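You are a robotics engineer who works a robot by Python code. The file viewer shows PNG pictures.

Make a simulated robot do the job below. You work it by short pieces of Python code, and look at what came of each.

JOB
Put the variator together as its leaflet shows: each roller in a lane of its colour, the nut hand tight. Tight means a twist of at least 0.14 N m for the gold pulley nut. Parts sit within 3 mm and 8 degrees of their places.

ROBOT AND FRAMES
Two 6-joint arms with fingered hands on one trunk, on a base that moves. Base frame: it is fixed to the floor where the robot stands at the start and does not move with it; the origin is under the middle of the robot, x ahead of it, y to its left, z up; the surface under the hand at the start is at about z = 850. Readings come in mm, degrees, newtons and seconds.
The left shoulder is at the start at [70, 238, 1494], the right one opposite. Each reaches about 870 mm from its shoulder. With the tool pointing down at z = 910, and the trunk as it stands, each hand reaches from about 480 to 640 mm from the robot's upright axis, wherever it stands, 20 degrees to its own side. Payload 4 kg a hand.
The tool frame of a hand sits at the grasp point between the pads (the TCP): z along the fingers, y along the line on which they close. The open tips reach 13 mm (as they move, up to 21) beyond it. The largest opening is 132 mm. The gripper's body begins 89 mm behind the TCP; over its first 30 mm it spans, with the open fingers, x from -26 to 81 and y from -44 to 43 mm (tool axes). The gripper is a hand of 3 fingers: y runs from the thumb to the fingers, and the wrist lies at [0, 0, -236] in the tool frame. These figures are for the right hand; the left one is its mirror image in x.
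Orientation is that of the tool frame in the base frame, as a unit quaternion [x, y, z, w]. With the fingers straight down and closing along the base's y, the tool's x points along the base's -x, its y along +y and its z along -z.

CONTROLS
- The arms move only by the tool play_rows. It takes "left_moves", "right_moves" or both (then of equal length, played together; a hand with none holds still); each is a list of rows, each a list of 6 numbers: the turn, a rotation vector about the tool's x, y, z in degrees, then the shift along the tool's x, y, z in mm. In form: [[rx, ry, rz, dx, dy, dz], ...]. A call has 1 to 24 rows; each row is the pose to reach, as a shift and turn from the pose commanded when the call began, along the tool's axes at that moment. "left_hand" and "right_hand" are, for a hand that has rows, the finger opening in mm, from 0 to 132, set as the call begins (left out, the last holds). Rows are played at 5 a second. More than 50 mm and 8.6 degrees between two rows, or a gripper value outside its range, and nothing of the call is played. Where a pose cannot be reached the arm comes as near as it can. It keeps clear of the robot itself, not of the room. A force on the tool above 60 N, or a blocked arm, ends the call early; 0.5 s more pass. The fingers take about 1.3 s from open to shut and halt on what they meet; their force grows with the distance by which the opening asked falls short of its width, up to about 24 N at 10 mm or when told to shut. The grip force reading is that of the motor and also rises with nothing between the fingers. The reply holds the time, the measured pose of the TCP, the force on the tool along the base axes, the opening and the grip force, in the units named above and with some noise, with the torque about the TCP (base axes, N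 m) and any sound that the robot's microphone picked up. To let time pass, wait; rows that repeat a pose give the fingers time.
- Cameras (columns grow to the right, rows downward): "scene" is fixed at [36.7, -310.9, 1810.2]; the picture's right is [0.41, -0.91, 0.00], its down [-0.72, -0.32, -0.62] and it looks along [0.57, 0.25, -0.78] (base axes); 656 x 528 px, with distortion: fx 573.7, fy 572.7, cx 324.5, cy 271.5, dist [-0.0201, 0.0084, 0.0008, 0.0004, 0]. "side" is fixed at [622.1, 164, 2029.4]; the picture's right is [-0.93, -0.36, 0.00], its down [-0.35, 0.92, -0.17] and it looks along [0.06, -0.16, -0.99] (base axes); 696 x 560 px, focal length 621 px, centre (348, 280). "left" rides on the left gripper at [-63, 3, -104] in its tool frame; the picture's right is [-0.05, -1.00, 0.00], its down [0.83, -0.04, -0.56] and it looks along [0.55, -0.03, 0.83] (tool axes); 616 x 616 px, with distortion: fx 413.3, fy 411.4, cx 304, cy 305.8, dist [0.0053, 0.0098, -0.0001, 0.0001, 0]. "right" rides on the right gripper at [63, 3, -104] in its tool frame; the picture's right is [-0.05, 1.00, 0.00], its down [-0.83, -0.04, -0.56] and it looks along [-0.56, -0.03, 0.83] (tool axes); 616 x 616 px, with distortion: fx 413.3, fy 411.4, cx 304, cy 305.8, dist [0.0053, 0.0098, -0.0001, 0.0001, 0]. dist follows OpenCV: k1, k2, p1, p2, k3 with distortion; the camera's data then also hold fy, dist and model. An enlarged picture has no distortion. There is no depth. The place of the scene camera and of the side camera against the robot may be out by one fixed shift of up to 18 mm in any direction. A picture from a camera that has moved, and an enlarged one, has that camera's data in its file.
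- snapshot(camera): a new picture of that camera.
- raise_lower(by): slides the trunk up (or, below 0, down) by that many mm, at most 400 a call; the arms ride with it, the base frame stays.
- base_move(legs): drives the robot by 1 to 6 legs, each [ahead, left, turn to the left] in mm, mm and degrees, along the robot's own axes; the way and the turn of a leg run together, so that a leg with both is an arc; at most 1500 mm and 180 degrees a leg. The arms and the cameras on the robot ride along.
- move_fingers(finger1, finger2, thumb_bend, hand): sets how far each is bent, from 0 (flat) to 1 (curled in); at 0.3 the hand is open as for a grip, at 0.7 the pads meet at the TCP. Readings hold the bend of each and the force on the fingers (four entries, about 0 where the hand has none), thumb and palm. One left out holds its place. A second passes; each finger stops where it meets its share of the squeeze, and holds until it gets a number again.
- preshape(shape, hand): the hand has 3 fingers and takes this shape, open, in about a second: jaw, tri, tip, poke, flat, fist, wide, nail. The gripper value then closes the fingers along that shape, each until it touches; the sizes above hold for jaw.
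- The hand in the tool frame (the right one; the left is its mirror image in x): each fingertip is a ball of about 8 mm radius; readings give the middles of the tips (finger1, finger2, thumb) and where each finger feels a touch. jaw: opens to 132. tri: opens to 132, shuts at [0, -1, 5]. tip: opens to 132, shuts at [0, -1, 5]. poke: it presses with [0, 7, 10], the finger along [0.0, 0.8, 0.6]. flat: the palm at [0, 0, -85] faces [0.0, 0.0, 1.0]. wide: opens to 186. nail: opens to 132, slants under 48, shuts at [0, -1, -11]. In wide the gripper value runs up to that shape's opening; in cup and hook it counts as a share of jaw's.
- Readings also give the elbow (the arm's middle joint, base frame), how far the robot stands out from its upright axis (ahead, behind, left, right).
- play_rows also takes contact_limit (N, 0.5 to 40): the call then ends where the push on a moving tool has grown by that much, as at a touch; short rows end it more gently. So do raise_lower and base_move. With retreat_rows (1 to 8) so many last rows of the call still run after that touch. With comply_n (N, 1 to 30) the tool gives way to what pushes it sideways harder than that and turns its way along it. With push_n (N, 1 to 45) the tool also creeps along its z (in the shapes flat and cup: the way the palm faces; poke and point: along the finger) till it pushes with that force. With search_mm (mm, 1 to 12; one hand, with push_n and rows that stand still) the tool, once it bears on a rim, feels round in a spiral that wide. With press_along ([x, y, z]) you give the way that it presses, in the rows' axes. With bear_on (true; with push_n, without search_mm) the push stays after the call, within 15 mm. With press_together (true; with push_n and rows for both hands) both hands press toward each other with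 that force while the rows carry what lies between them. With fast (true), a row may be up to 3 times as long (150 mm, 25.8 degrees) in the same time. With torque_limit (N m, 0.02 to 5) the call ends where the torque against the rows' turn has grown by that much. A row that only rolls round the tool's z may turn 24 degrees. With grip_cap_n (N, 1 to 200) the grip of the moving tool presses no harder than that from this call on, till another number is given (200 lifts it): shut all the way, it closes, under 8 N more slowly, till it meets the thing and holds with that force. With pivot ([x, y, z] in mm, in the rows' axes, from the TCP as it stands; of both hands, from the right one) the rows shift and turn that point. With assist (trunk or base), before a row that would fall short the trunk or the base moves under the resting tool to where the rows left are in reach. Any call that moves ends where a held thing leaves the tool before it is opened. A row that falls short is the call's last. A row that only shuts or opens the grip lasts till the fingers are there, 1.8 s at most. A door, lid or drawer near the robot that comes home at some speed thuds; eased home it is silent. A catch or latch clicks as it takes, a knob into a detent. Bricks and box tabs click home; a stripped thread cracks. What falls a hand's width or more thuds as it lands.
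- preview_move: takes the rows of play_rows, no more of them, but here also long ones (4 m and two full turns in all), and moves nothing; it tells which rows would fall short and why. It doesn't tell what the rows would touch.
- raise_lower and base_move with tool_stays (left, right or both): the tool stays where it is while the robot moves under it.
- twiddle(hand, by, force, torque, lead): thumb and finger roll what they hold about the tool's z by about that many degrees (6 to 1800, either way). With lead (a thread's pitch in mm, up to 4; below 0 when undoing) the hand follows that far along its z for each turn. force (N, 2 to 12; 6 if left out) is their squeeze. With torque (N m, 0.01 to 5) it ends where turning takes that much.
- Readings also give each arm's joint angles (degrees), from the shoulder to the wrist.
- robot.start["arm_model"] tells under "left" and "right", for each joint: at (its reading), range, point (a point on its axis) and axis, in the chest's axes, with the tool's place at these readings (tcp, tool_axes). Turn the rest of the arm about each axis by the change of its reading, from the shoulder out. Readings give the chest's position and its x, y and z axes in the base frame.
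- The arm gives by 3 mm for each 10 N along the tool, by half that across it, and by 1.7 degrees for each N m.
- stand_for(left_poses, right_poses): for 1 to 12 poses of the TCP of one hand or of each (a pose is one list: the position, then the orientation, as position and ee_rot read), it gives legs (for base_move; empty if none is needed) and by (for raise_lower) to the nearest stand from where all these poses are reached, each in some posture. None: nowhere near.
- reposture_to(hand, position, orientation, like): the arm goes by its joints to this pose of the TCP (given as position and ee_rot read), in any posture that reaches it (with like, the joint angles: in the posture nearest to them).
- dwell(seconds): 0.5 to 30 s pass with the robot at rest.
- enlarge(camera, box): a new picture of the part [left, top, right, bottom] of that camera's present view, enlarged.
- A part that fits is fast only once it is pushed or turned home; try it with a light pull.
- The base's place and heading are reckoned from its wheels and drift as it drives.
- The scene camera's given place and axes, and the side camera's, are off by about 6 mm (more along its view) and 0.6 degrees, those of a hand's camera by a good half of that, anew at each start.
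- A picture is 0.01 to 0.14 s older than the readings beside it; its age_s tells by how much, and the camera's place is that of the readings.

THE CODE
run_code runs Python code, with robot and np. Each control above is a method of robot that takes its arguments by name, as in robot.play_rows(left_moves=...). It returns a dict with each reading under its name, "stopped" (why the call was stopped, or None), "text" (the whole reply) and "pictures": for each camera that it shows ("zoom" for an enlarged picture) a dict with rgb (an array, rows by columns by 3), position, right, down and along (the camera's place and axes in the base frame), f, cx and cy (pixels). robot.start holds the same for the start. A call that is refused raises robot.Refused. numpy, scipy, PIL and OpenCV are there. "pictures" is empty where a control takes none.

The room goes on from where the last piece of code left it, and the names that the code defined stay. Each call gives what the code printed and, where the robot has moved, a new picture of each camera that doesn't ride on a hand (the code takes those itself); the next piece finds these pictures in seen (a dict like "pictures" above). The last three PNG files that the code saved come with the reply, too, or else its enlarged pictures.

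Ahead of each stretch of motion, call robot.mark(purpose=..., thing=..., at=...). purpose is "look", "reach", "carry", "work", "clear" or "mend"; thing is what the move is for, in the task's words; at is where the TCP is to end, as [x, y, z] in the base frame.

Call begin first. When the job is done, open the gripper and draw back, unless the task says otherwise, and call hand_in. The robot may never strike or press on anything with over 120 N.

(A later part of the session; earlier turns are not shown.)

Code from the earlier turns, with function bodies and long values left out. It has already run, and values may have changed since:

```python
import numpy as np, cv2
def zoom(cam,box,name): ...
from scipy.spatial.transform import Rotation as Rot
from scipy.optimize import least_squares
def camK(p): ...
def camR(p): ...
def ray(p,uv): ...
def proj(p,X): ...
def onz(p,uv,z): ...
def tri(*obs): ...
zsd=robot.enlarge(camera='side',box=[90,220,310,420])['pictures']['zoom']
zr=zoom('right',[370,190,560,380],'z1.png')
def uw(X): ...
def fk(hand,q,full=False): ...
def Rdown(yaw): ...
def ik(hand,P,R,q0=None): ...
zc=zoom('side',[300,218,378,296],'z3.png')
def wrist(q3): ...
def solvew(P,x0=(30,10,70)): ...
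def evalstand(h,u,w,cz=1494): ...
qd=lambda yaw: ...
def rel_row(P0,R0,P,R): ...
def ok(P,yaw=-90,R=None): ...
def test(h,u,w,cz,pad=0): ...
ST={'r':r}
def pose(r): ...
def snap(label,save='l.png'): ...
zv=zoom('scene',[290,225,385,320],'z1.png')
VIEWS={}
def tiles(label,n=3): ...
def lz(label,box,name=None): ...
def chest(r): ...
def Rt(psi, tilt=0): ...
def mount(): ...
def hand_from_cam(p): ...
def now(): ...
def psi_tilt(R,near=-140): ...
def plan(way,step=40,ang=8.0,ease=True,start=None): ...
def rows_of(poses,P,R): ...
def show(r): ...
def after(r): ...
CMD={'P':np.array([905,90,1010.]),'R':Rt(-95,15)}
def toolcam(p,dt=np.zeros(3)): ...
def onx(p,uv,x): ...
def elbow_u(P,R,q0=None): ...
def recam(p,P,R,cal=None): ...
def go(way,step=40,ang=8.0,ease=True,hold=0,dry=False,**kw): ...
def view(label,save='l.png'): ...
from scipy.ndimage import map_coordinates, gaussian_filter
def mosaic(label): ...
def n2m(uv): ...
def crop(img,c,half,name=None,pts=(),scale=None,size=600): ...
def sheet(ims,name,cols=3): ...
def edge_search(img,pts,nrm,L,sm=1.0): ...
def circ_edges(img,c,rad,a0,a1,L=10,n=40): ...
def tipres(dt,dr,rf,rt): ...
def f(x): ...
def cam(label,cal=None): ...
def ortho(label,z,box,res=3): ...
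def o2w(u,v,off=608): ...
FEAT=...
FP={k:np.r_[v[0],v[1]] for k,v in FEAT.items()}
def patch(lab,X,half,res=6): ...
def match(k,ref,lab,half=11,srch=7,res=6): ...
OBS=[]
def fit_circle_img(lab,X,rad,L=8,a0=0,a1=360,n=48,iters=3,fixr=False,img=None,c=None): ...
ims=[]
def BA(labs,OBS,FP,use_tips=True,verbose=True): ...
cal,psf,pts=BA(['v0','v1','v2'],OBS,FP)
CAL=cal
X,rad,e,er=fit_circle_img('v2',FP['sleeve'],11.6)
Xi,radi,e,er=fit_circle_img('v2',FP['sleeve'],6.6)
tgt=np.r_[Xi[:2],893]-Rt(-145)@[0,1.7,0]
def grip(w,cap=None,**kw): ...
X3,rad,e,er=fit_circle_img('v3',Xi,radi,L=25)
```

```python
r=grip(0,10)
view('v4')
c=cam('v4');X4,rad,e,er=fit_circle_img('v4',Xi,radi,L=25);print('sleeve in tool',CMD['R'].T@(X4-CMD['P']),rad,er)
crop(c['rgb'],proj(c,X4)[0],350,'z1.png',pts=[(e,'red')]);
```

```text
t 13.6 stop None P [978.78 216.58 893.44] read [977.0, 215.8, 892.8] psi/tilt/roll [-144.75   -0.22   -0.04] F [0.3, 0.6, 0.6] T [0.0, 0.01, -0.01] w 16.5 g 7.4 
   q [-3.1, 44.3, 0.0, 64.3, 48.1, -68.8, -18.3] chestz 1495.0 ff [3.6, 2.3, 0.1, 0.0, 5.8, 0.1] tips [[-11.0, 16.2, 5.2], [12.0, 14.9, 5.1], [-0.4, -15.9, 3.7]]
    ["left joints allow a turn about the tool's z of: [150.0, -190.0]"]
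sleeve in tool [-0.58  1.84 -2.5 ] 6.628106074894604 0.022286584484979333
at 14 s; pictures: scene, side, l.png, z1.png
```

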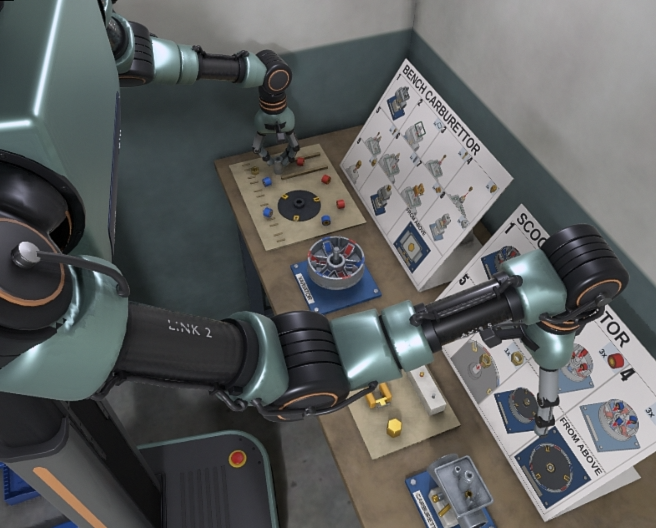

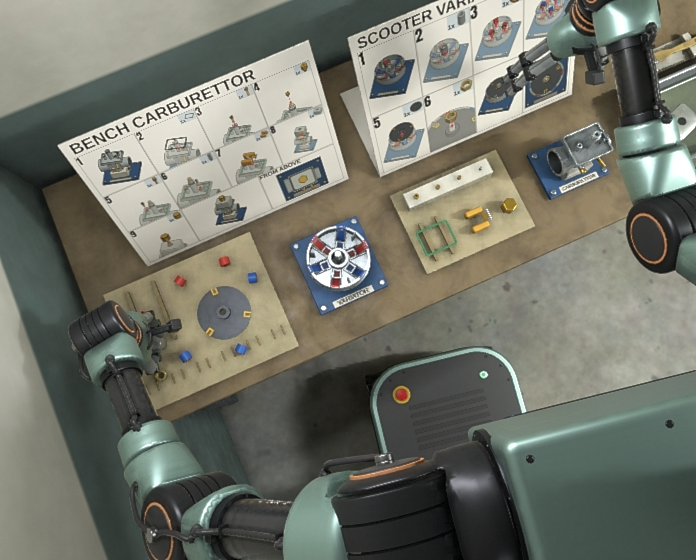

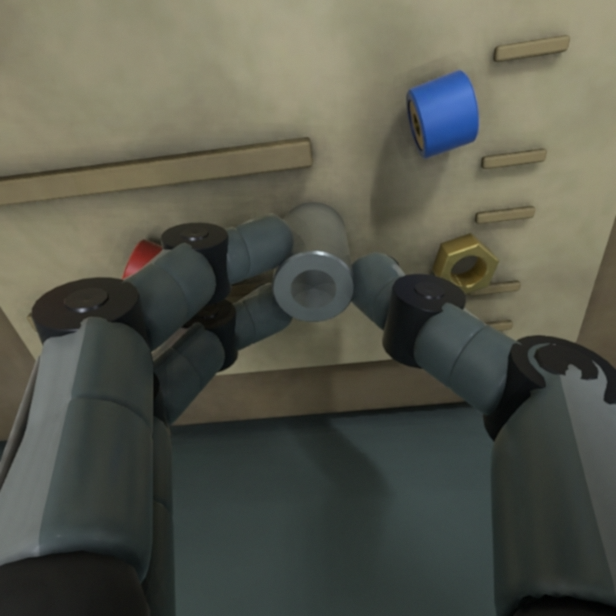

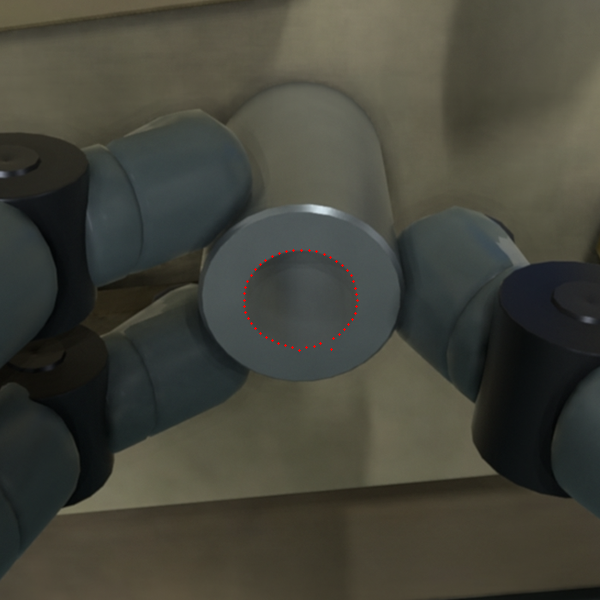

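```python
def colmap(img,col):
    f_=img.astype(np.float32)+6;s=f_.sum(-1)
    if col=='R': return (f_[...,0]-f_[...,1])/s
    return (f_[...,2]-f_[...,0])/s
def cyl_pts(X,ax,rad,ln,n=90):
    ax=ax/np.linalg.norm(ax);e1=np.cross(ax,[0.01,0.02,1]);e1/=np.linalg.norm(e1);e2=np.cross(ax,e1)
    an=np.linspace(0,2*np.pi,n,endpoint=False);C=np.outer(np.cos(an),e1)+np.outer(np.sin(an),e2);ch=.5
    return np.vstack([X+s*ax*(ln/2-a_)+C*(rad-b_) for s in(-1,1) for a_,b_ in((0,ch),(ch,0))])
def sil_edges(c,X,ax,rad,ln,col,L,keep=None):
    uv=proj(c,cyl_pts(X,ax,rad,ln));an=np.linspace(0,2*np.pi,720,endpoint=False)
    hull=cv2.convexHull(uv.astype(np.float32))[:,0].astype(float);hull=np.vstack([hull,hull[:1]])
    s=np.r_[0,np.cumsum(np.linalg.norm(np.diff(hull,axis=0),axis=1))];t=np.linspace(0,s[-1],100,endpoint=False)
    I=lambda t:np.c_[np.interp(t%s[-1],s,hull[:,0]),np.interp(t%s[-1],s,hull[:,1])]
    pts=I(t);tg=I(t+1.5)-I(t-1.5);nr=np.c_[tg[:,1],-tg[:,0]];nr/=np.linalg.norm(nr,axis=1)[:,None]
    if ((pts-pts.mean(0))*nr).sum()<0: nr=-nr
    ts=np.arange(-L,L+.01,.5);Q=pts[:,None]+nr[:,None]*ts[None,:,None]
    prof=np.stack([map_coordinates(c['rgb'][...,k],[Q[...,1],Q[...,0]],order=1,output=np.float32) for k in range(3)],-1)
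    cm=(prof[...,0]-prof[...,1]) if col=='R' else (prof[...,2]-prof[...,0])
    g=-gaussian_filter(cm,(0,1.6),order=(0,1));i=g.argmax(1);k=np.arange(len(i))
    good=(g[k,i]>1.5)&(i>0)&(i<len(ts)-1)
    e=pts+nr*ts[i][:,None]
    if keep is not None: good&=keep(e)
    return e[good],nr[good]
def sil_res(c,X,ax,rad,ln,e,nr):
    uv=proj(c,cyl_pts(X,ax,rad,ln));h=(uv@nr.T).max(0)
    hull=cv2.convexHull(uv.astype(np.float32))[:,0]
    idx=cv2.convexHull(uv.astype(np.float32),returnPoints=False)[:,0];H=uv[idx];H2=np.roll(H,-1,0);T=H2-H;N=np.c_[T[:,1],-T[:,0]];ln_=np.linalg.norm(N,axis=1);k=ln_>1e-3;N=N[k]/ln_[k,None];H=H[k]
    if ((H-H.mean(0))*N).sum()<0:N=-N
    return ((e[:,None]-H[None])*N[None]).sum(-1).max(1)
def axv(th,el=0): return np.array([np.cos(np.radians(th))*np.cos(np.radians(el)),np.sin(np.radians(th))*np.cos(np.radians(el)),np.sin(np.radians(el))])
RD={'rad':10.,'ln':17.}
def fit_roller(labs,col,x0,free='xyt',L0=20,keep=None,cams=None):
    # x0 = x,y,z,theta,rad,len,el
    x=np.array(x0,float);ix=['xyztrle'.index(ch) for ch in free];cs=[cam(l) for l in labs] if cams is None else cams
    for L in(L0,L0/2,6,4):
        ed=[sil_edges(c,x[:3],axv(x[3],x[6]),x[4],x[5],col,L,keep) for c in cs]
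        def f(v):
            y=x.copy();y[ix]=v;return np.concatenate([sil_res(c,y[:3],axv(y[3],y[6]),y[4],y[5],*e_) for c,e_ in zip(cs,ed) if len(e_[0])])
        s=least_squares(f,x[ix],loss='cauchy',f_scale=1.0,diff_step=None,x_scale=1.);x[ix]=s.x
    ims=[crop(c['rgb'],proj(c,x[:3])[0],int(2.2*x[4]*c['f']/np.linalg.norm(x[:3]-c['position'])),pts=[(cv2.convexHull(proj(c,cyl_pts(x[:3],axv(x[3],x[6]),x[4],x[5])).astype(np.float32))[:,0],'yellow'),(e_[0],'white')],size=300) for c,e_ in zip(cs,ed)]
    return x,float(np.median(abs(s.fun))),len(s.fun),ims
def side_angle(a_,b_): 
    d=onz(zsd,b_,866)-onz(zsd,a_,866);return np.degrees(np.arctan2(d[1],d[0]))
th0={'R1':side_angle((182,266),(212,270)),'R2':side_angle((282,162),(305,179)),'R3':side_angle((415,103),(418,128)),'B1':side_angle((482,163),(508,162)),'B2':side_angle((467,348),(459,374)),'B3':side_angle((301,371),(315,394))}
print(th0)
ROL={};ims=[]
for k,labs,uv in [('R3',['v0','v1'],(227,158)),('B1',['v0','v1'],(282,211)),('B2',['v0','v1'],(232,326)),('B3',['v0','v1','v2'],(129,315)),('R2',['v0'],(118,173))]:
    X=onz(cam('v0'),n2m(uv),866)
    x,er,n,im=fit_roller(labs,k[0],[*X,th0[k],10,17,0],'xyztrl' if len(labs)>1 else 'xyt');ROL[k]=x;ims+=im;print(k,x,er,n)
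sheet(ims,'z1.png',5)
print('stud',onz(cam('v0'),n2m((509.2,285.8)),957))
```

```text
{'R1': np.float64(-166.62746354225942), 'R2': np.float64(165.0053382414286), 'R3': np.float64(119.54313709468629), 'B1': np.float64(-156.81496543568545), 'B2': np.float64(95.30123418948574), 'B3': np.float64(144.2389548494658)}
R3 [925.65  28.12 866.52 128.48   9.86  14.95   0.  ] 0.09117351135810736 200
B1 [ 864.29   37.84  866.92 -150.17    9.8    14.83    0.  ] 0.3988261961568538 200
B2 [832.48 168.39 866.33  87.3    9.77  15.     0.  ] 0.02382096856736507 200
B3 [921.61 218.75 866.38 147.96   9.92  12.72   0.  ] 0.4868095001728845 279
R2 [988.94  92.97 866.   175.86  10.    17.     0.  ] 1.4982366253802235 100
stud [722.86 -45.36 957.  ]
at 14 s; pictures: z1.png
```

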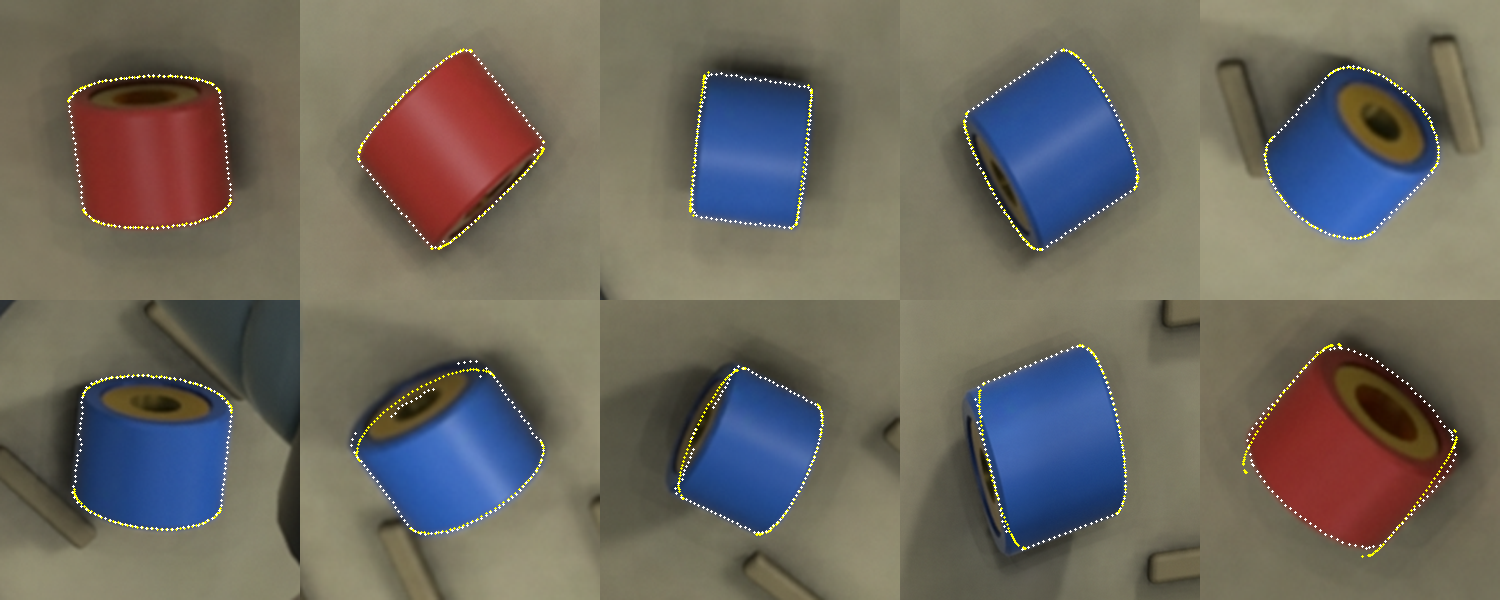

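```python
x,y,z=CMD['P']
w_=[(x-1,y-1,z+28,-145,0),(x-60,y-65,975,-145,0),(800,30,1008,-145,0),(746,-28,1012,-145,0)]
if go(w_,dry=True):
    robot.mark(purpose='carry',thing='sleeve',at=[723,-45,935])
    r=go(w_,step=32);view('v5')
```

```text
11 every row is in reach
t 17.6 stop None P [ 746.07  -29.76 1011.44] read [746.7, -29.1, 1012.4] psi/tilt/roll [-144.7    -0.4    -0.09] F [0.4, -0.3, -0.9] T [-0.03, 0.02, 0.02] w 16.3 g 10.1 
   q [2.4, 1.9, 0.0, 106.5, 1.8, -108.8, 1.0] chestz 1494.1 ff [5.2, 3.8, 0.1, 0.1, 8.0, 0.0] tips [[-11.0, 16.2, 5.2], [12.0, 14.9, 5.1], [-0.4, -15.9, 3.7]]
    ["left joints allow a turn about the tool's z of: [170.0, -170.0]"]
at 18 s; pictures: scene, side, l.png
```

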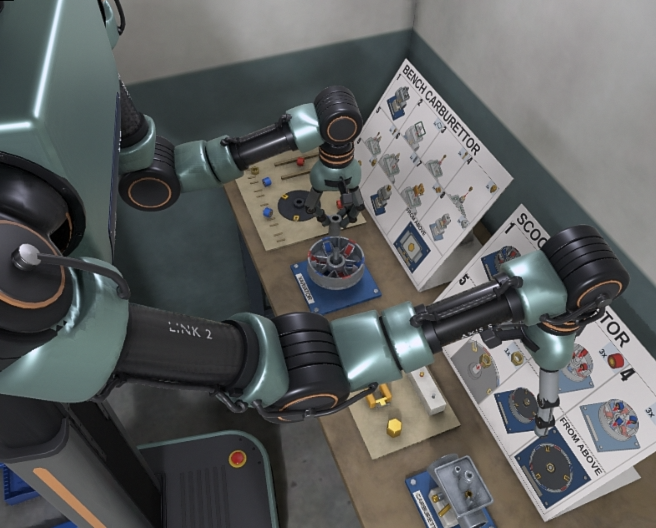

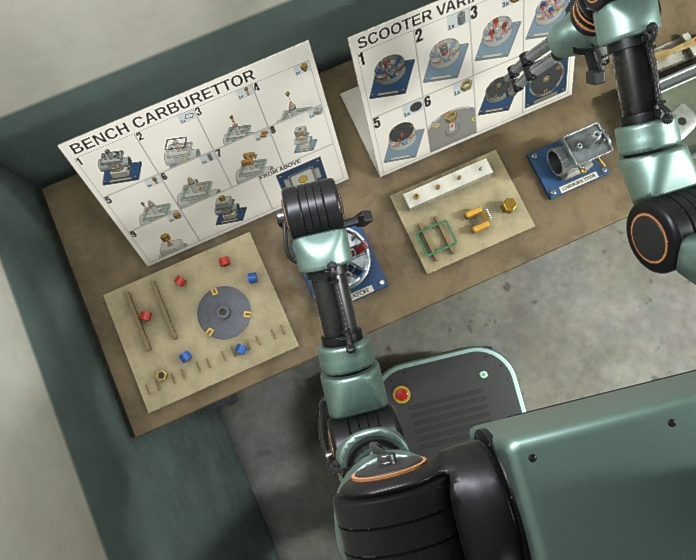

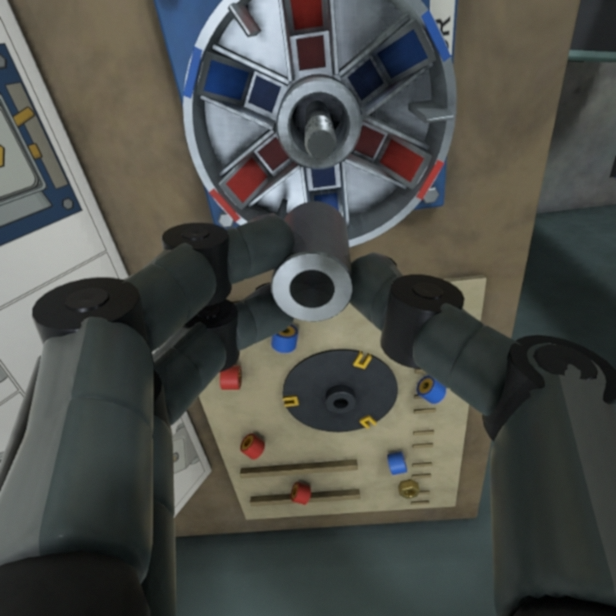

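```python
VP=dict(x=722.9,y=-45.4,z=905.,ph=-135.,Ro=56.5,Ri=53.,zr=26.5,Rho=17.5,Rhi=13.,zh=18.,Rs=5.0,zs=51.5,a1=20.5,a2=32.5,b=5.7,r1=36.5,z1=2.6,r2=50.,z2=15.7,w1=9.,w2=10.8,zw=11.3,mk=9.,rb1=42.,rb2=53.,zb=35.,tb=1.1)
EXTRA={'sleeve':False,'rollers':{}}
def vheight(p,Q):  # Q local coordinates (phase removed) -> height of solid
    r=np.hypot(Q[...,0],Q[...,1]);an=np.degrees(np.arctan2(Q[...,1],Q[...,0]));k=np.round(an/60);da=np.radians(an-60*k);lx=r*np.cos(da);ly=abs(r*np.sin(da))
    h=np.full(r.shape,-50.)
    h=np.where(r<p['Ro'],-1,h)
    h=np.where((r<p['Ri'])&(ly<8)&(lx>35),np.minimum(lx-35,17)-.5,h)
    h=np.where((ly>p['w1'])&(ly<p['w2'])&(r<p['Ri']),p['zw'],h)
    h=np.where((r>p['Ri'])&(r<p['Ro']),p['zr'],h)
    h=np.where(r<p['Rho']+.5,p['zh'],h);h=np.where(r<p['Rhi'],21.5 if EXTRA['sleeve'] else -20,h);h=np.where(r<6,p['zs']-.7,h)
    db=np.radians((an-30+60)%120-60);h=np.where((abs(r*np.sin(db))<p['tb']+.3)&(r>p['rb1'])&(r<p['rb2']),p['zb'],h)
    for kk in EXTRA['rollers']:
        h=np.where((k%6==kk)&(ly<9)&(abs(lx-29)<11),10+np.sqrt(np.maximum(121-(lx-29)**2,0)),h)
    return h
def vmodel(p):
    Ps,Ts,Ns,Ty=[],[],[],[]
    def add(P_,T_,N_,ty): Ps.append(P_);Ts.append(np.broadcast_to(T_,P_.shape));Ns.append(np.broadcast_to(N_,P_.shape));Ty.extend([ty]*len(P_))
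    def circ(R_,z_,n,sg,ty,a0=0,a1=360):
        an=np.radians(np.linspace(a0,a1,n,endpoint=False));c_,s_=np.cos(an),np.sin(an)
        add(np.c_[R_*c_,R_*s_,z_+0*an],np.c_[-s_,c_,0*an],sg*np.c_[c_,s_,0*an],ty)
    circ(p['Ri'],p['zr'],120,-1,'g');circ(p['Rhi'],p['zh'],48,-1,'g' if not EXTRA['sleeve'] else 'x');circ(p['Rs'],p['zs'],24,1,'g')
    for k in range(6):
        Rk=Rot.from_euler('z',60*k,degrees=True).as_matrix();col='RB'[k%2]
        def seg(A,B,N_,ty,n=6):
            A,B=np.array(A,float),np.array(B,float);t=np.linspace(.15,.85,n)[:,None];add((A+t*(B-A))@Rk.T,Rk@((B-A)/np.linalg.norm(B-A)),Rk@np.array(N_,float),ty)
        b=p['b']
        for s in(-1,1):
            seg((p['a1'],s*b,0),(p['a2'],s*b,0),(0,s,0),col);seg((p['r1'],s*b,p['z1']),(p['r2'],s*b,p['z2']),(0,s,0),col)
            seg((p['Ri']-.7,s*p['mk'],p['zr']),(p['Ro']-.7,s*p['mk'],p['zr']),(0,s,0),col,3)
        seg((p['a1'],-b,0),(p['a1'],b,0),(-1,0,0),col);seg((p['a2'],-b,0),(p['a2'],b,0),(1,0,0),col)
        seg((p['r1'],-b,p['z1']),(p['r1'],b,p['z1']),(-1,0,-1),col);seg((p['r2'],-b,p['z2']),(p['r2'],b,p['z2']),(1,0,1),col)
    return np.vstack(Ps),np.vstack(Ts),np.vstack(Ns),np.array(Ty)
def vframe(p): return Rot.from_euler('z',p['ph'],degrees=True).as_matrix(),np.array([p['x'],p['y'],p['z']])
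def pj(c,X):
    Q=(X-c['position'])@camR(c).T;return Q[:,:2]/Q[:,2:]*c['f']+[c['cx'],c['cy']]
def vis(p,c,Pl):
    Rv,tv=vframe(p);o=(c['position']-tv)@Rv;D=o-Pl;D/=np.linalg.norm(D,axis=1)[:,None];t=np.arange(1.5,90,.4)
    Q=Pl[:,None]+D[:,None]*t[None,:,None];return ~(vheight(p,Q)>Q[...,2]+.3).any(1)
def vedges(p,c,L,mask=None):
    Pl,Tl,Nl,Ty=vmodel(p);Rv,tv=vframe(p);W=Pl@Rv.T+tv;uv=pj(c,W);tg=pj(c,W+.01*Tl@Rv.T)-uv;nr=np.c_[tg[:,1],-tg[:,0]];nr/=np.linalg.norm(nr,axis=1)[:,None]
    out=pj(c,W+.01*Nl@Rv.T)-uv;nr*=np.sign((nr*out).sum(1))[:,None]
    H,Wd=c['rgb'].shape[:2];okk=vis(p,c,Pl)&vis(p,c,Pl+.7*Nl*(Ty!='g')[:,None])&(uv>L+3).all(1)&(uv[:,0]<Wd-L-3)&(uv[:,1]<H-L-3)&(Ty!='x')
    if mask is not None: okk&=mask(c,uv)
    ts=np.arange(-L,L+.01,.5);Q=uv[:,None]+nr[:,None]*ts[None,:,None]
    prof=np.stack([map_coordinates(c['rgb'][...,k],[Q[...,1],Q[...,0]],order=1,output=np.float32) for k in range(3)],-1)
    lum=prof.mean(-1);sig=np.where((Ty=='R')[:,None],prof[...,0]-(prof[...,1]+prof[...,2])/2,np.where((Ty=='B')[:,None],prof[...,2]-(prof[...,1]+prof[...,0])/2,lum))
    g=-gaussian_filter(sig,(0,1.6),order=(0,1));g=np.where((Ty=='g')[:,None],abs(g),g)
    i=np.clip(g.argmax(1),1,len(ts)-2);k=np.arange(len(i));a_,b_,c_=g[k,i-1],g[k,i],g[k,i+1]
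    t=ts[i]+.5*np.clip(.5*(a_-c_)/np.minimum(a_-2*b_+c_,-1e-6),-1,1)
    okk&=(b_>1.2)&(abs(t)<L-.6)&(lum.min(1)>0)
    return np.where(okk)[0],(uv+nr*t[:,None])[okk],nr[okk]
def movecam(c,d,ctr):
    q=dict(c);Rd=Rot.from_rotvec(d[3:]).as_matrix();q['position']=Rd@(c['position']-ctr)+ctr+d[:3];q['right'],q['down'],q['along']=camR(c)@Rd.T;return q
def fit_var(p,cs,free,Ls=(20,10,5,3),camfree=None,mask=None):
    p=dict(p);nf=len(free);camfree=camfree or {};D={i:np.zeros(6) for i in camfree};ctr=vframe(p)[1]
    cc=lambda i,d:movecam(cs[i],d[i],ctr) if i in d else cs[i]
    for L in Ls:
        ed=[vedges(p,cc(i,D),L,mask) for i in range(len(cs))]
        def f(x):
            q=dict(p);q.update(zip(free,x[:nf]));d={i:x[nf+6*j:nf+6*j+6] for j,i in enumerate(camfree)}
            Rv,tv=vframe(q);W=vmodel(q)[0]@Rv.T+tv
            res=[((pj(cc(i,d),W[ix])-e)*nr).sum(1) for i,(ix,e,nr) in enumerate(ed)]
            pr=[np.r_[(Rot.from_rotvec(d[i][3:]).apply(cs[i]['position']-ctr)+ctr+d[i][:3]-cs[i]['position'])/camfree[i][0],d[i][3:]/np.radians(camfree[i][1])] for i in camfree]
            return np.concatenate(res+pr)
        s=least_squares(f,np.r_[[p[k] for k in free],np.concatenate([D[i] for i in camfree]) if camfree else []],loss='cauchy',f_scale=max(.7,L/6),x_scale='jac')
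        p.update(zip(free,s.x[:nf]));D={i:s.x[nf+6*j:nf+6*j+6] for j,i in enumerate(camfree)}
    co=[cc(i,D) for i in range(len(cs))]
    return p,co,ed,float(np.median(abs(s.fun)))
def vdraw(p,c,ed,size=700):
    Rv,tv=vframe(p);W=vmodel(p)[0]@Rv.T+tv;half=int(68*c['f']/((tv+[0,0,25]-c['position'])@c['along']))
    return crop(c['rgb'],pj(c,(tv+[0,0,20])[None])[0],half,pts=[(pj(c,W[ed[0]]),'yellow'),(ed[1],'lime')],size=size)
print(tri((cam('v0'),n2m((509.2,285.8))),(cam('v5'),n2m((321,144)))))
p1_,co,ed,er=fit_var(VP,[cam('v0'),cam('v5')],['x','y','z','ph'],Ls=(25,15,8,5),camfree={0:(1,.2)});print({k:round(float(p1_[k]),2) for k in['x','y','z','ph']},er)
sheet([vdraw(p1_,c,e) for c,e in zip(co,ed)],'z1.png',2)
```

```text
(array([722.64, -44.63, 957.04]), [0.6, 0.6])
{'x': 722.65, 'y': -43.86, 'z': 903.97, 'ph': -134.87} 1.26726332147761
at 18 s; pictures: z1.png
```

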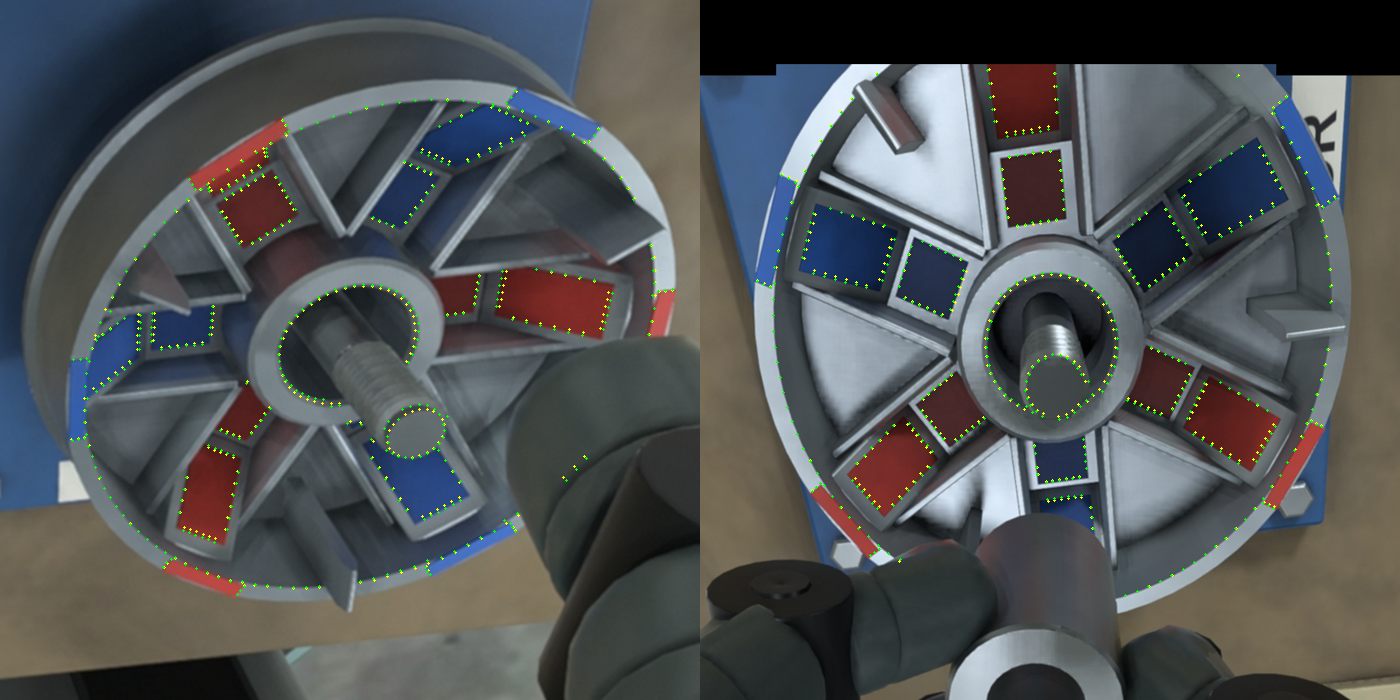

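```python
def initcam(c,p,pix):  # shift a camera so that the stud top projects onto pix
    q=dict(c);X=np.array([p['x'],p['y'],p['z']+p['zs']]);o,v=ray(c,pix);q['position']=X-v*np.linalg.norm(X-o);return q
cs=[cam('v0'),cam('v5'),initcam(zr,p1_,(351,418)),initcam(zc,p1_,(340,256)),initcam(zv,p1_,(322,133))]
cf={0:(1,.2),2:(15,1.5),3:(20,1.5),4:(20,1.5)}
p2_,co,ed,er=fit_var(p1_,cs,['x','y','z','ph'],Ls=(12,8,5),camfree=cf)
cs=cs[:2]+co[2:]
p3_,co,ed,er=fit_var(p2_,cs,['x','y','z','ph','Ri','zr','Rhi','zh','Rs','zs','a1','a2','b','r1','z1','r2','z2','mk'],Ls=(6,4,3,2.5),camfree=cf)
print({k:round(float(v),2) for k,v in p3_.items()},er,[len(e[0]) for e in ed]);print(co[0]['position']-cs[0]['position'])
sheet([vdraw(p3_,c,e,600) for c,e in zip(co,ed)],'z1.png',3)
c=cam('v5');Xs=CMD['P']+CMD['R']@[-.58,1.84,-2.5];X5,rad,e,er=fit_circle_img('v5',Xs,6.63,L=15);print('sleeve in tool',CMD['R'].T@(X5-CMD['P']),rad,er)
```

```text
{'x': 722.65, 'y': -43.99, 'z': 905.67, 'ph': -134.94, 'Ro': 56.5, 'Ri': 52.58, 'zr': 25.94, 'Rho': 17.5, 'Rhi': 13.54, 'zh': 17.99, 'Rs': 5.02, 'zs': 50.98, 'a1': 20.72, 'a2': 32.52, 'b': 5.95, 'r1': 35.7, 'z1': 2.4, 'r2': 49.93, 'z2': 16.44, 'w1': 9.0, 'w2': 10.8, 'zw': 11.3, 'mk': 9.01, 'rb1': 42.0, 'rb2': 53.0, 'zb': 35.0, 'tb': 1.1} 0.1686824121329679 [378, 398, 353, 488, 373]
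[0.05 0.18 0.25]
sleeve in tool [-0.54  2.23 -2.5 ] 6.567536728111603 0.05121120767513654
at 18 s; pictures: z1.png
```

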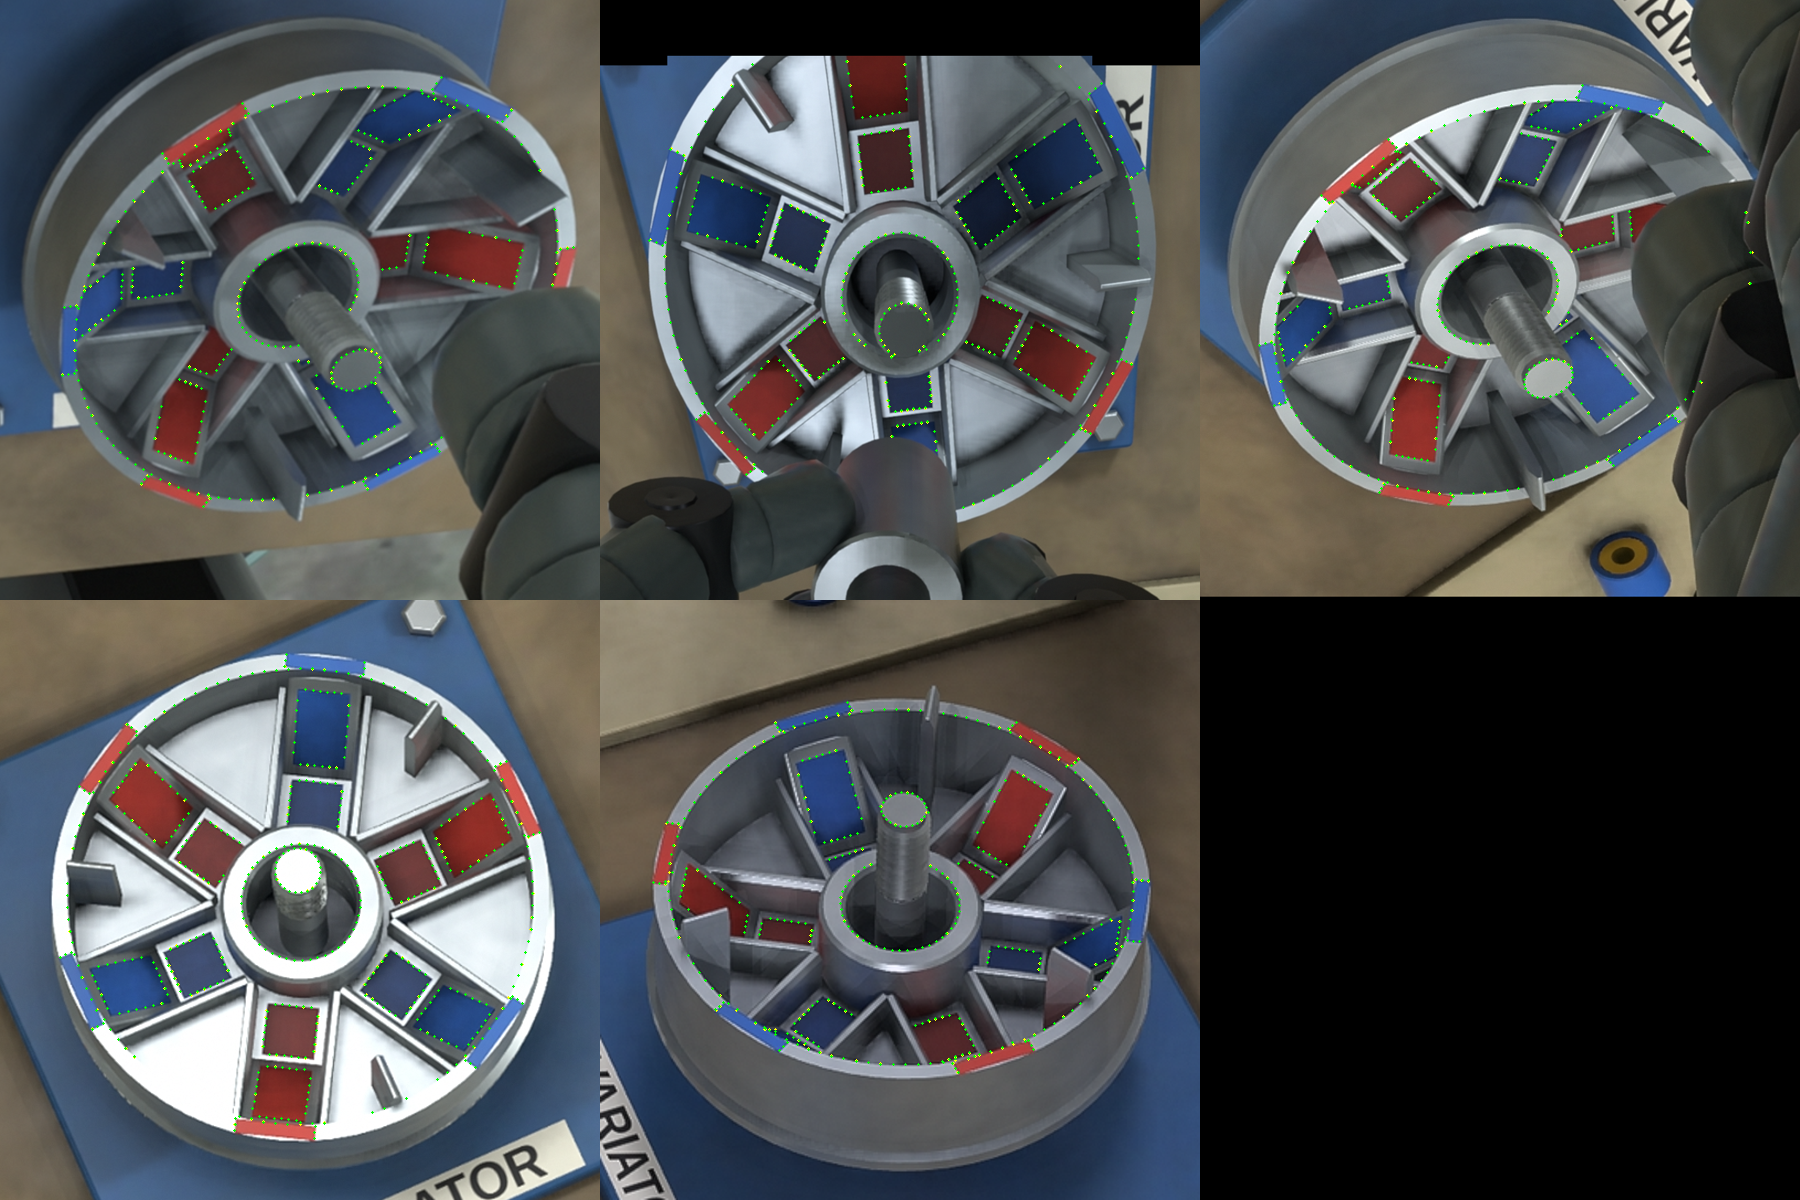

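```python
VP=p3_;VCAMS=co
ims=[]
for lab in ['v4','v5']:
    c=cam(lab);P,R=VIEWS[lab]['cmd']
    for zt,rad,a0,a1 in [(-2.5,6.63,0,360),(-2.5,11.4,0,360),(36.8,12,-145-65,-145+65)]:
        Xs=P+R@[-.58,1.84,zt];X5,rr,e,er=fit_circle_img(lab,Xs,rad,L=8,a0=a0,a1=a1,fixr=zt>0);print(lab,R.T@(X5-P),rr,er)
    ims.append(crop(c['rgb'],proj(c,P+R@[0,2,15])[0],220,pts=[(e,'red')]))
sheet(ims,'z1.png',2)
```

```text
v4 [-0.49  1.84 -2.5 ] 6.631357558656851 0.02200855805587132
v4 [-0.43  1.8  -2.5 ] 11.53082662137843 0.062450966662817464
v4 [-0.33  1.43 36.8 ] 12 0.043825656558158954
v5 [-0.54  2.23 -2.5 ] 6.567538924063187 0.0512154882449698
v5 [-0.57  2.23 -2.5 ] 11.454478641497959 0.08122091914101492
v5 [-1.06  0.92 36.8 ] 12 0.023739852119657456
at 18 s; pictures: z1.png
```

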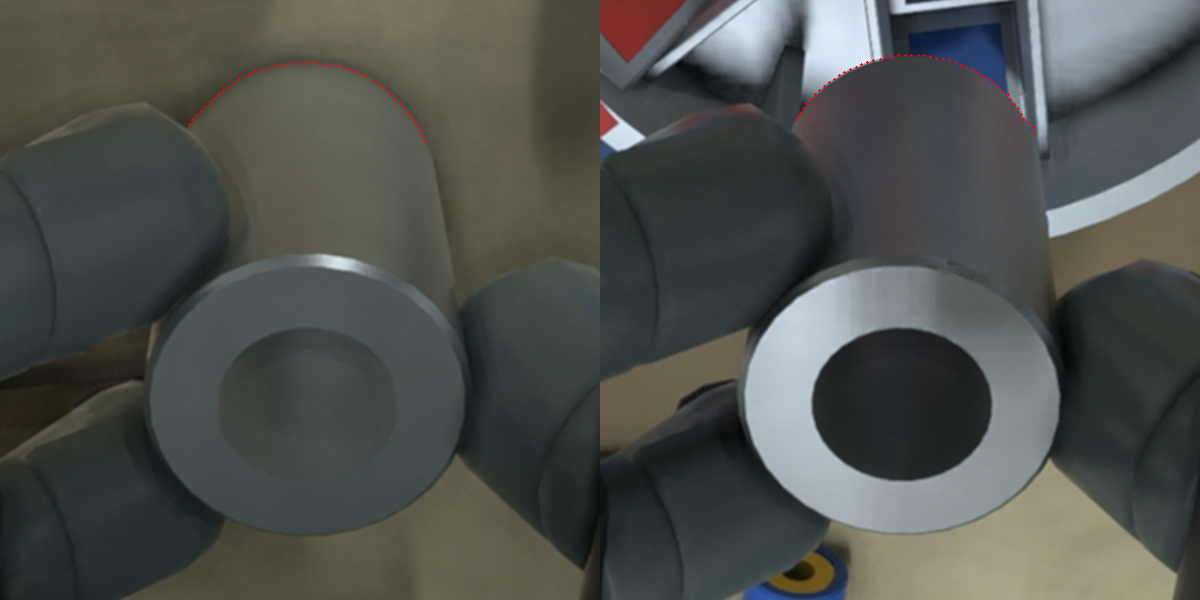

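```python
def align(a,b):
    a=a/np.linalg.norm(a);b=b/np.linalg.norm(b);v=np.cross(a,b);s=np.linalg.norm(v)
    return Rot.from_rotvec(v/max(s,1e-12)*np.arctan2(s,a@b)).as_matrix()
def wp(P,R):
    ps,tl,ro=psi_tilt(R,ST['psi']);return (*P,ps,tl,ro)
stop_t=np.array([-.55,2.23,-2.3]);sbot_t=np.array([-1.0,0.92,37.5])
Rs_=align(Rt(-145)@(sbot_t-stop_t),np.array([0,0,-1.]))@Rt(-145)
Pb=np.array([VP['x'],VP['y'],VP['z']+VP['zs']+4])-Rs_@sbot_t
print(wp(Pb,Rs_))
r=go([wp(Pb+[3,2,6],Rs_),wp(Pb,Rs_)],step=14);view('v6')
def fingermask(c,uv):
    return np.ones(len(uv),bool)
def locate(lab,Ls=(14,8,4,3),show_=True,name='z1.png'):
    # true camera pose from the variator model
    c=cam(lab);_,co,ed,er=fit_var(VP,[c],[],Ls=Ls,camfree={0:(3,.6)});c2=co[0]
    t,Rm=mount();R=camR(c2).T@Rot.from_rotvec(CAL['dr']).as_matrix()@Rm;P=c2['position']-R@(t+CAL['dt'])
    VIEWS[lab]['fit']=(P,R);Pc,Rc=VIEWS[lab]['cmd']
    print('locate',lab,'fit-cmd',P-Pc,np.degrees(Rot.from_matrix(R@Rc.T).as_rotvec()),'err',round(er,2),len(ed[0][0]))
    if show_: vdraw(VP,c2,ed[0]).save(name)
    return P,R
P,R=locate('v6')
for tt,rad,a0,a1 in [(stop_t,6.63,0,360),(sbot_t-[0,0,.7],12,-145-65,-145+65)]:
    X5,rr,e,er=fit_circle_img('v6',P+R@tt,rad,L=8,a0=a0,a1=a1,fixr=rad>10);print(X5-[VP['x'],VP['y'],VP['z']+VP['zs']],rr,er)
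```

```text
(np.float64(721.8853256458199), np.float64(-41.89428447530087), np.float64(998.1106427482135), np.float64(-145.01065739595109), np.float64(-0.6477305650109044), np.float64(-1.8850450409409807))
t 18.9 stop None P [722.21 -43.24 998.56] read [722.3, -42.8, 998.6] psi/tilt/roll [-144.67   -0.55   -1.76] F [-0.6, 0.3, -1.2] T [0.0, -0.05, -0.01] w 16.3 g 10.0 
   q [0.3, -4.6, 0.0, 106.3, -5.5, -104.7, -0.9] chestz 1494.1 ff [5.2, 3.9, 0.0, 0.0, 7.9, 0.1] tips [[-11.0, 16.2, 5.2], [12.0, 14.9, 5.1], [-0.4, -15.9, 3.7]]
    ["left joints allow a turn about the tool's z of: [170.0, -170.0]"]
locate v6 fit-cmd [-0.69 -0.57  0.69] [0.05 0.09 0.04] err 0.24 307
[-0.57 -0.5  44.51] 6.592019040753419 0.007476477287882144
[-0.91 -0.55  5.39] 12 0.035847026413580174
at 19 s; pictures: scene, side, l.png, z1.png
```

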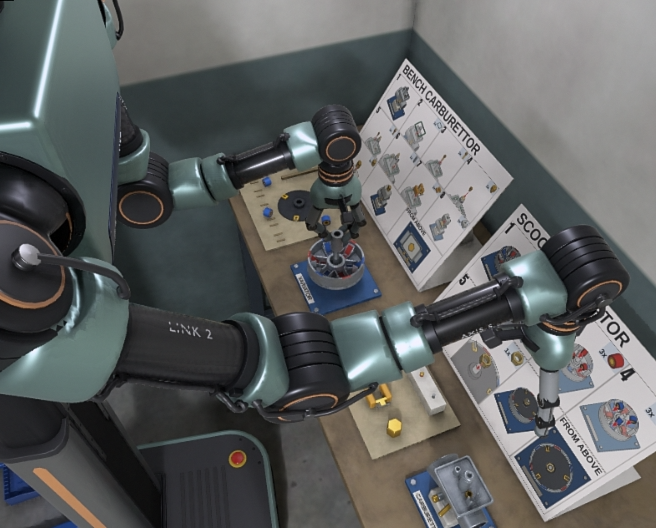

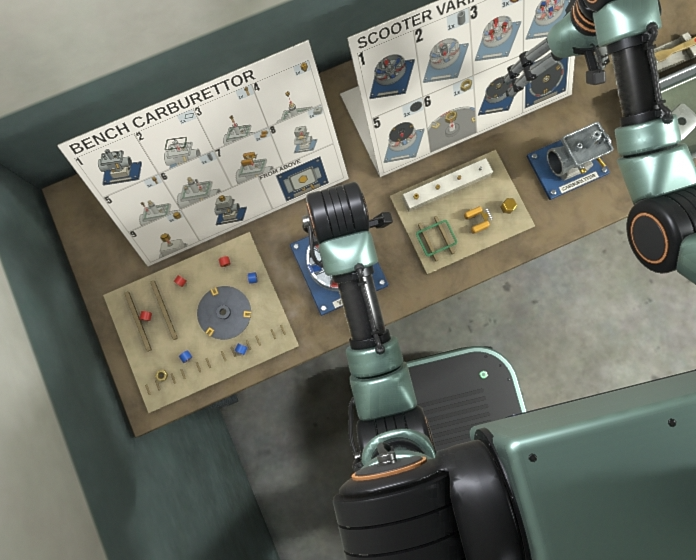

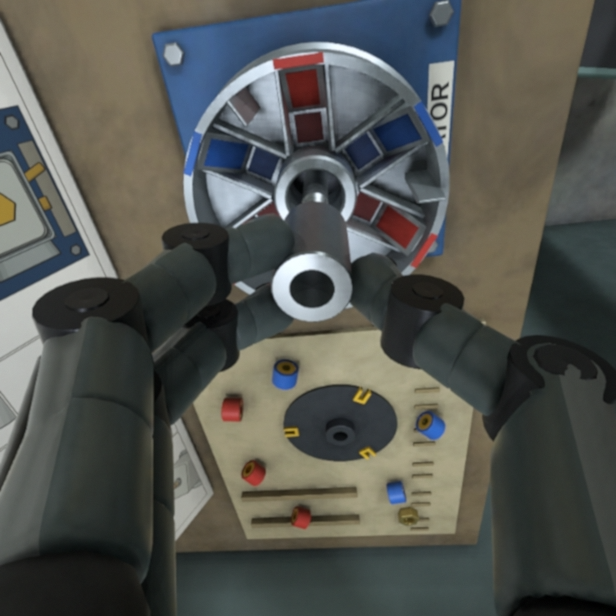

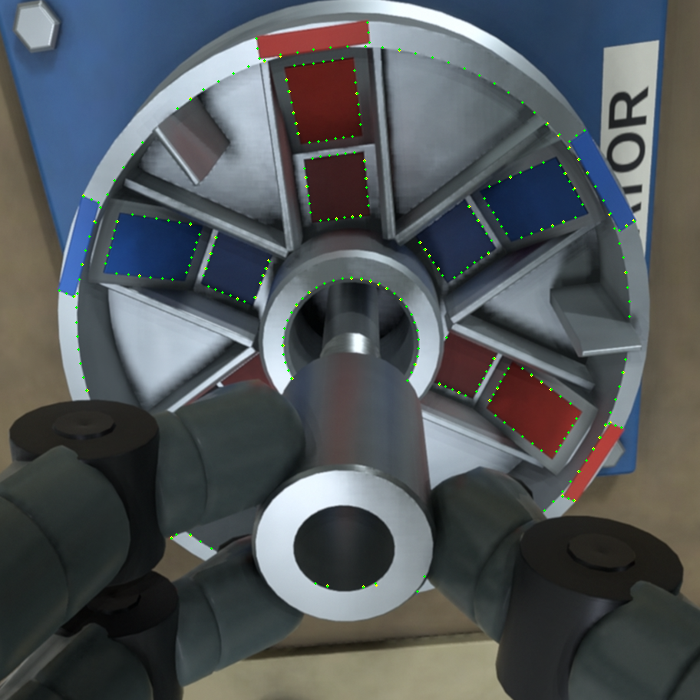

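```python
P1=CMD['P']+[0.8,0.55,-1.5]
r=go([wp(P1,CMD['R']),wp(np.r_[P1[:2],938.2],CMD['R'])],step=5,ease=False,contact_limit=5)
view('v7')
```

```text
t 21.8 stop None P [724.1  -41.89 938.17] read [723.6, -41.7, 938.2] psi/tilt/roll [-144.72   -0.65   -1.77] F [0.3, 1.5, -0.9] T [-0.05, 0.01, 0.0] w 16.0 g 10.5 
   q [-0.7, -3.4, 0.0, 96.5, -4.1, -94.0, 0.2] chestz 1494.1 ff [5.1, 4.0, 0.0, 0.0, 8.1, 0.0] tips [[-12.4, 14.7, 4.6], [12.5, 13.7, 5.0], [-0.4, -15.9, 3.7]]
    ["left joints allow a turn about the tool's z of: [170.0, -170.0]"]
at 22 s; pictures: scene, side, l.png
```

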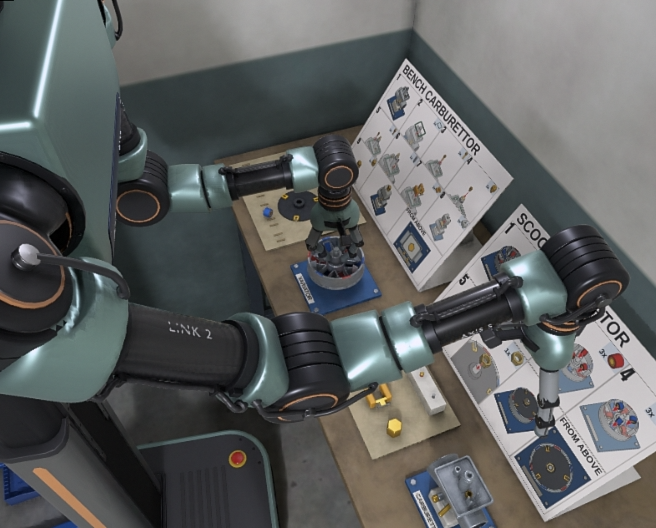

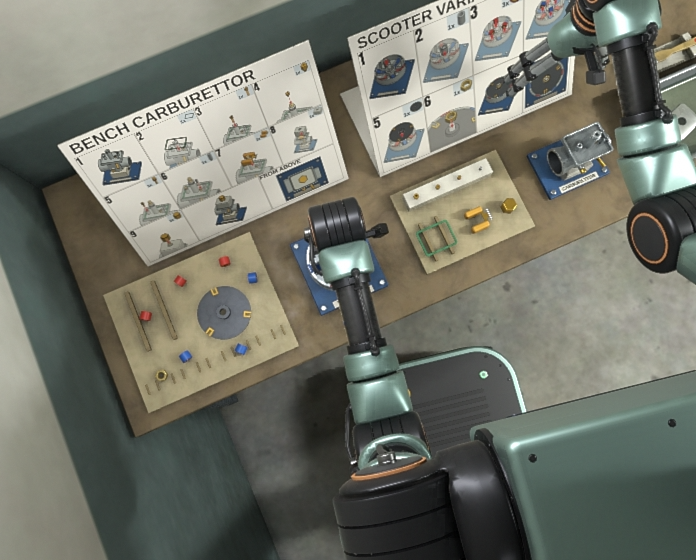

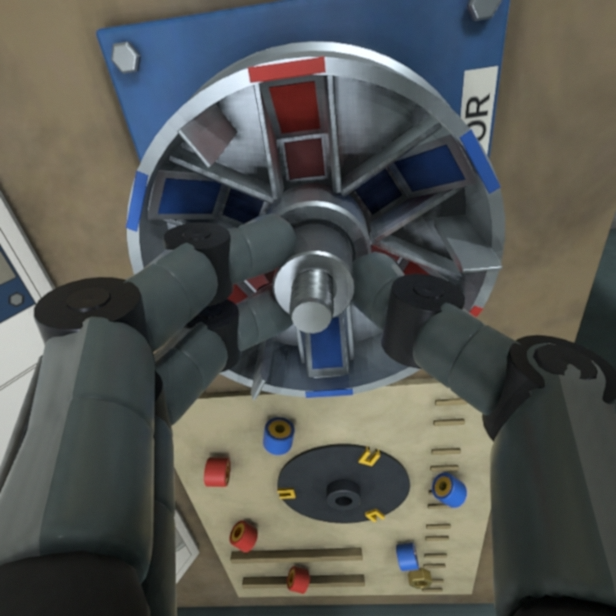

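```python
robot.mark(purpose='clear',thing='sleeve',at=[745,-34,985])
r=grip(32,200)
x,y,z=CMD['P']
r=go([wp([x,y,z+30],CMD['R']),(745,-34,985,-144,0,0)],step=22)
robot.mark(purpose='reach',thing='red roller',at=[925.7,28.1,874])
r=after(robot.preshape(shape='tip',hand='left'))
view('v8');EXTRA['sleeve']=True
P,R=locate('v8')
```

```text
t 23.0 stop None P [724.46 -41.77 938.28] read [724.0, -41.6, 938.3] psi/tilt/roll [-144.73   -0.65   -1.82] F [0.5, 0.2, 0.8] T [0.02, 0.0, -0.02] w 30.4 g 0.0 
   q [-0.7, -3.3, 0.0, 96.5, -4.0, -93.9, 0.2] chestz 1494.1 ff [0.0, 0.1, 0.0, 0.1, 0.0, 0.1] tips [[-11.9, 24.3, 5.6], [12.0, 23.9, 5.6], [-0.1, -23.9, 3.9]]
    ["left joints allow a turn about the tool's z of: [170.0, -170.0]"]
t 24.3 stop None P [746.13 -35.   984.52] read [746.8, -36.2, 985.5] psi/tilt/roll [-143.96   -0.01    0.06] F [-0.1, 0.0, 0.4] T [-0.01, 0.01, -0.01] w 30.8 g 0.0 
   q [2.4, 1.2, 0.0, 101.9, 1.1, -104.1, 1.6] chestz 1494.1 ff [0.0, 0.1, 0.0, 0.0, 0.1, 0.1] tips [[-11.9, 24.3, 5.6], [12.0, 23.9, 5.6], [0.3, -24.0, 5.1]]
    ["left joints allow a turn about the tool's z of: [170.0, -170.0]"]
t 25.2 stop None P [744.47 -34.58 984.39] read [746.3, -36.0, 985.3] psi/tilt/roll [-143.87   -0.17   -0.09] F [-0.5, 0.5, 0.2] T [0.02, 0.0, 0.0] w 131.6 g 0.0 
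   q [2.3, 1.2, 0.0, 101.8, 1.0, -104.0, 1.6] chestz 1494.1 ff [0.1, 0.0, 0.0, 0.0, 0.1, 0.0] tips [[-12.3, 70.8, 6.3], [12.0, 72.3, 6.2], [0.2, -73.8, 5.3]]
locate v8 fit-cmd [0.23 0.35 0.98] [ 0.02 -0.27 -0.23] err 0.28 404
at 25 s; pictures: scene, side, l.png, z1.png
```

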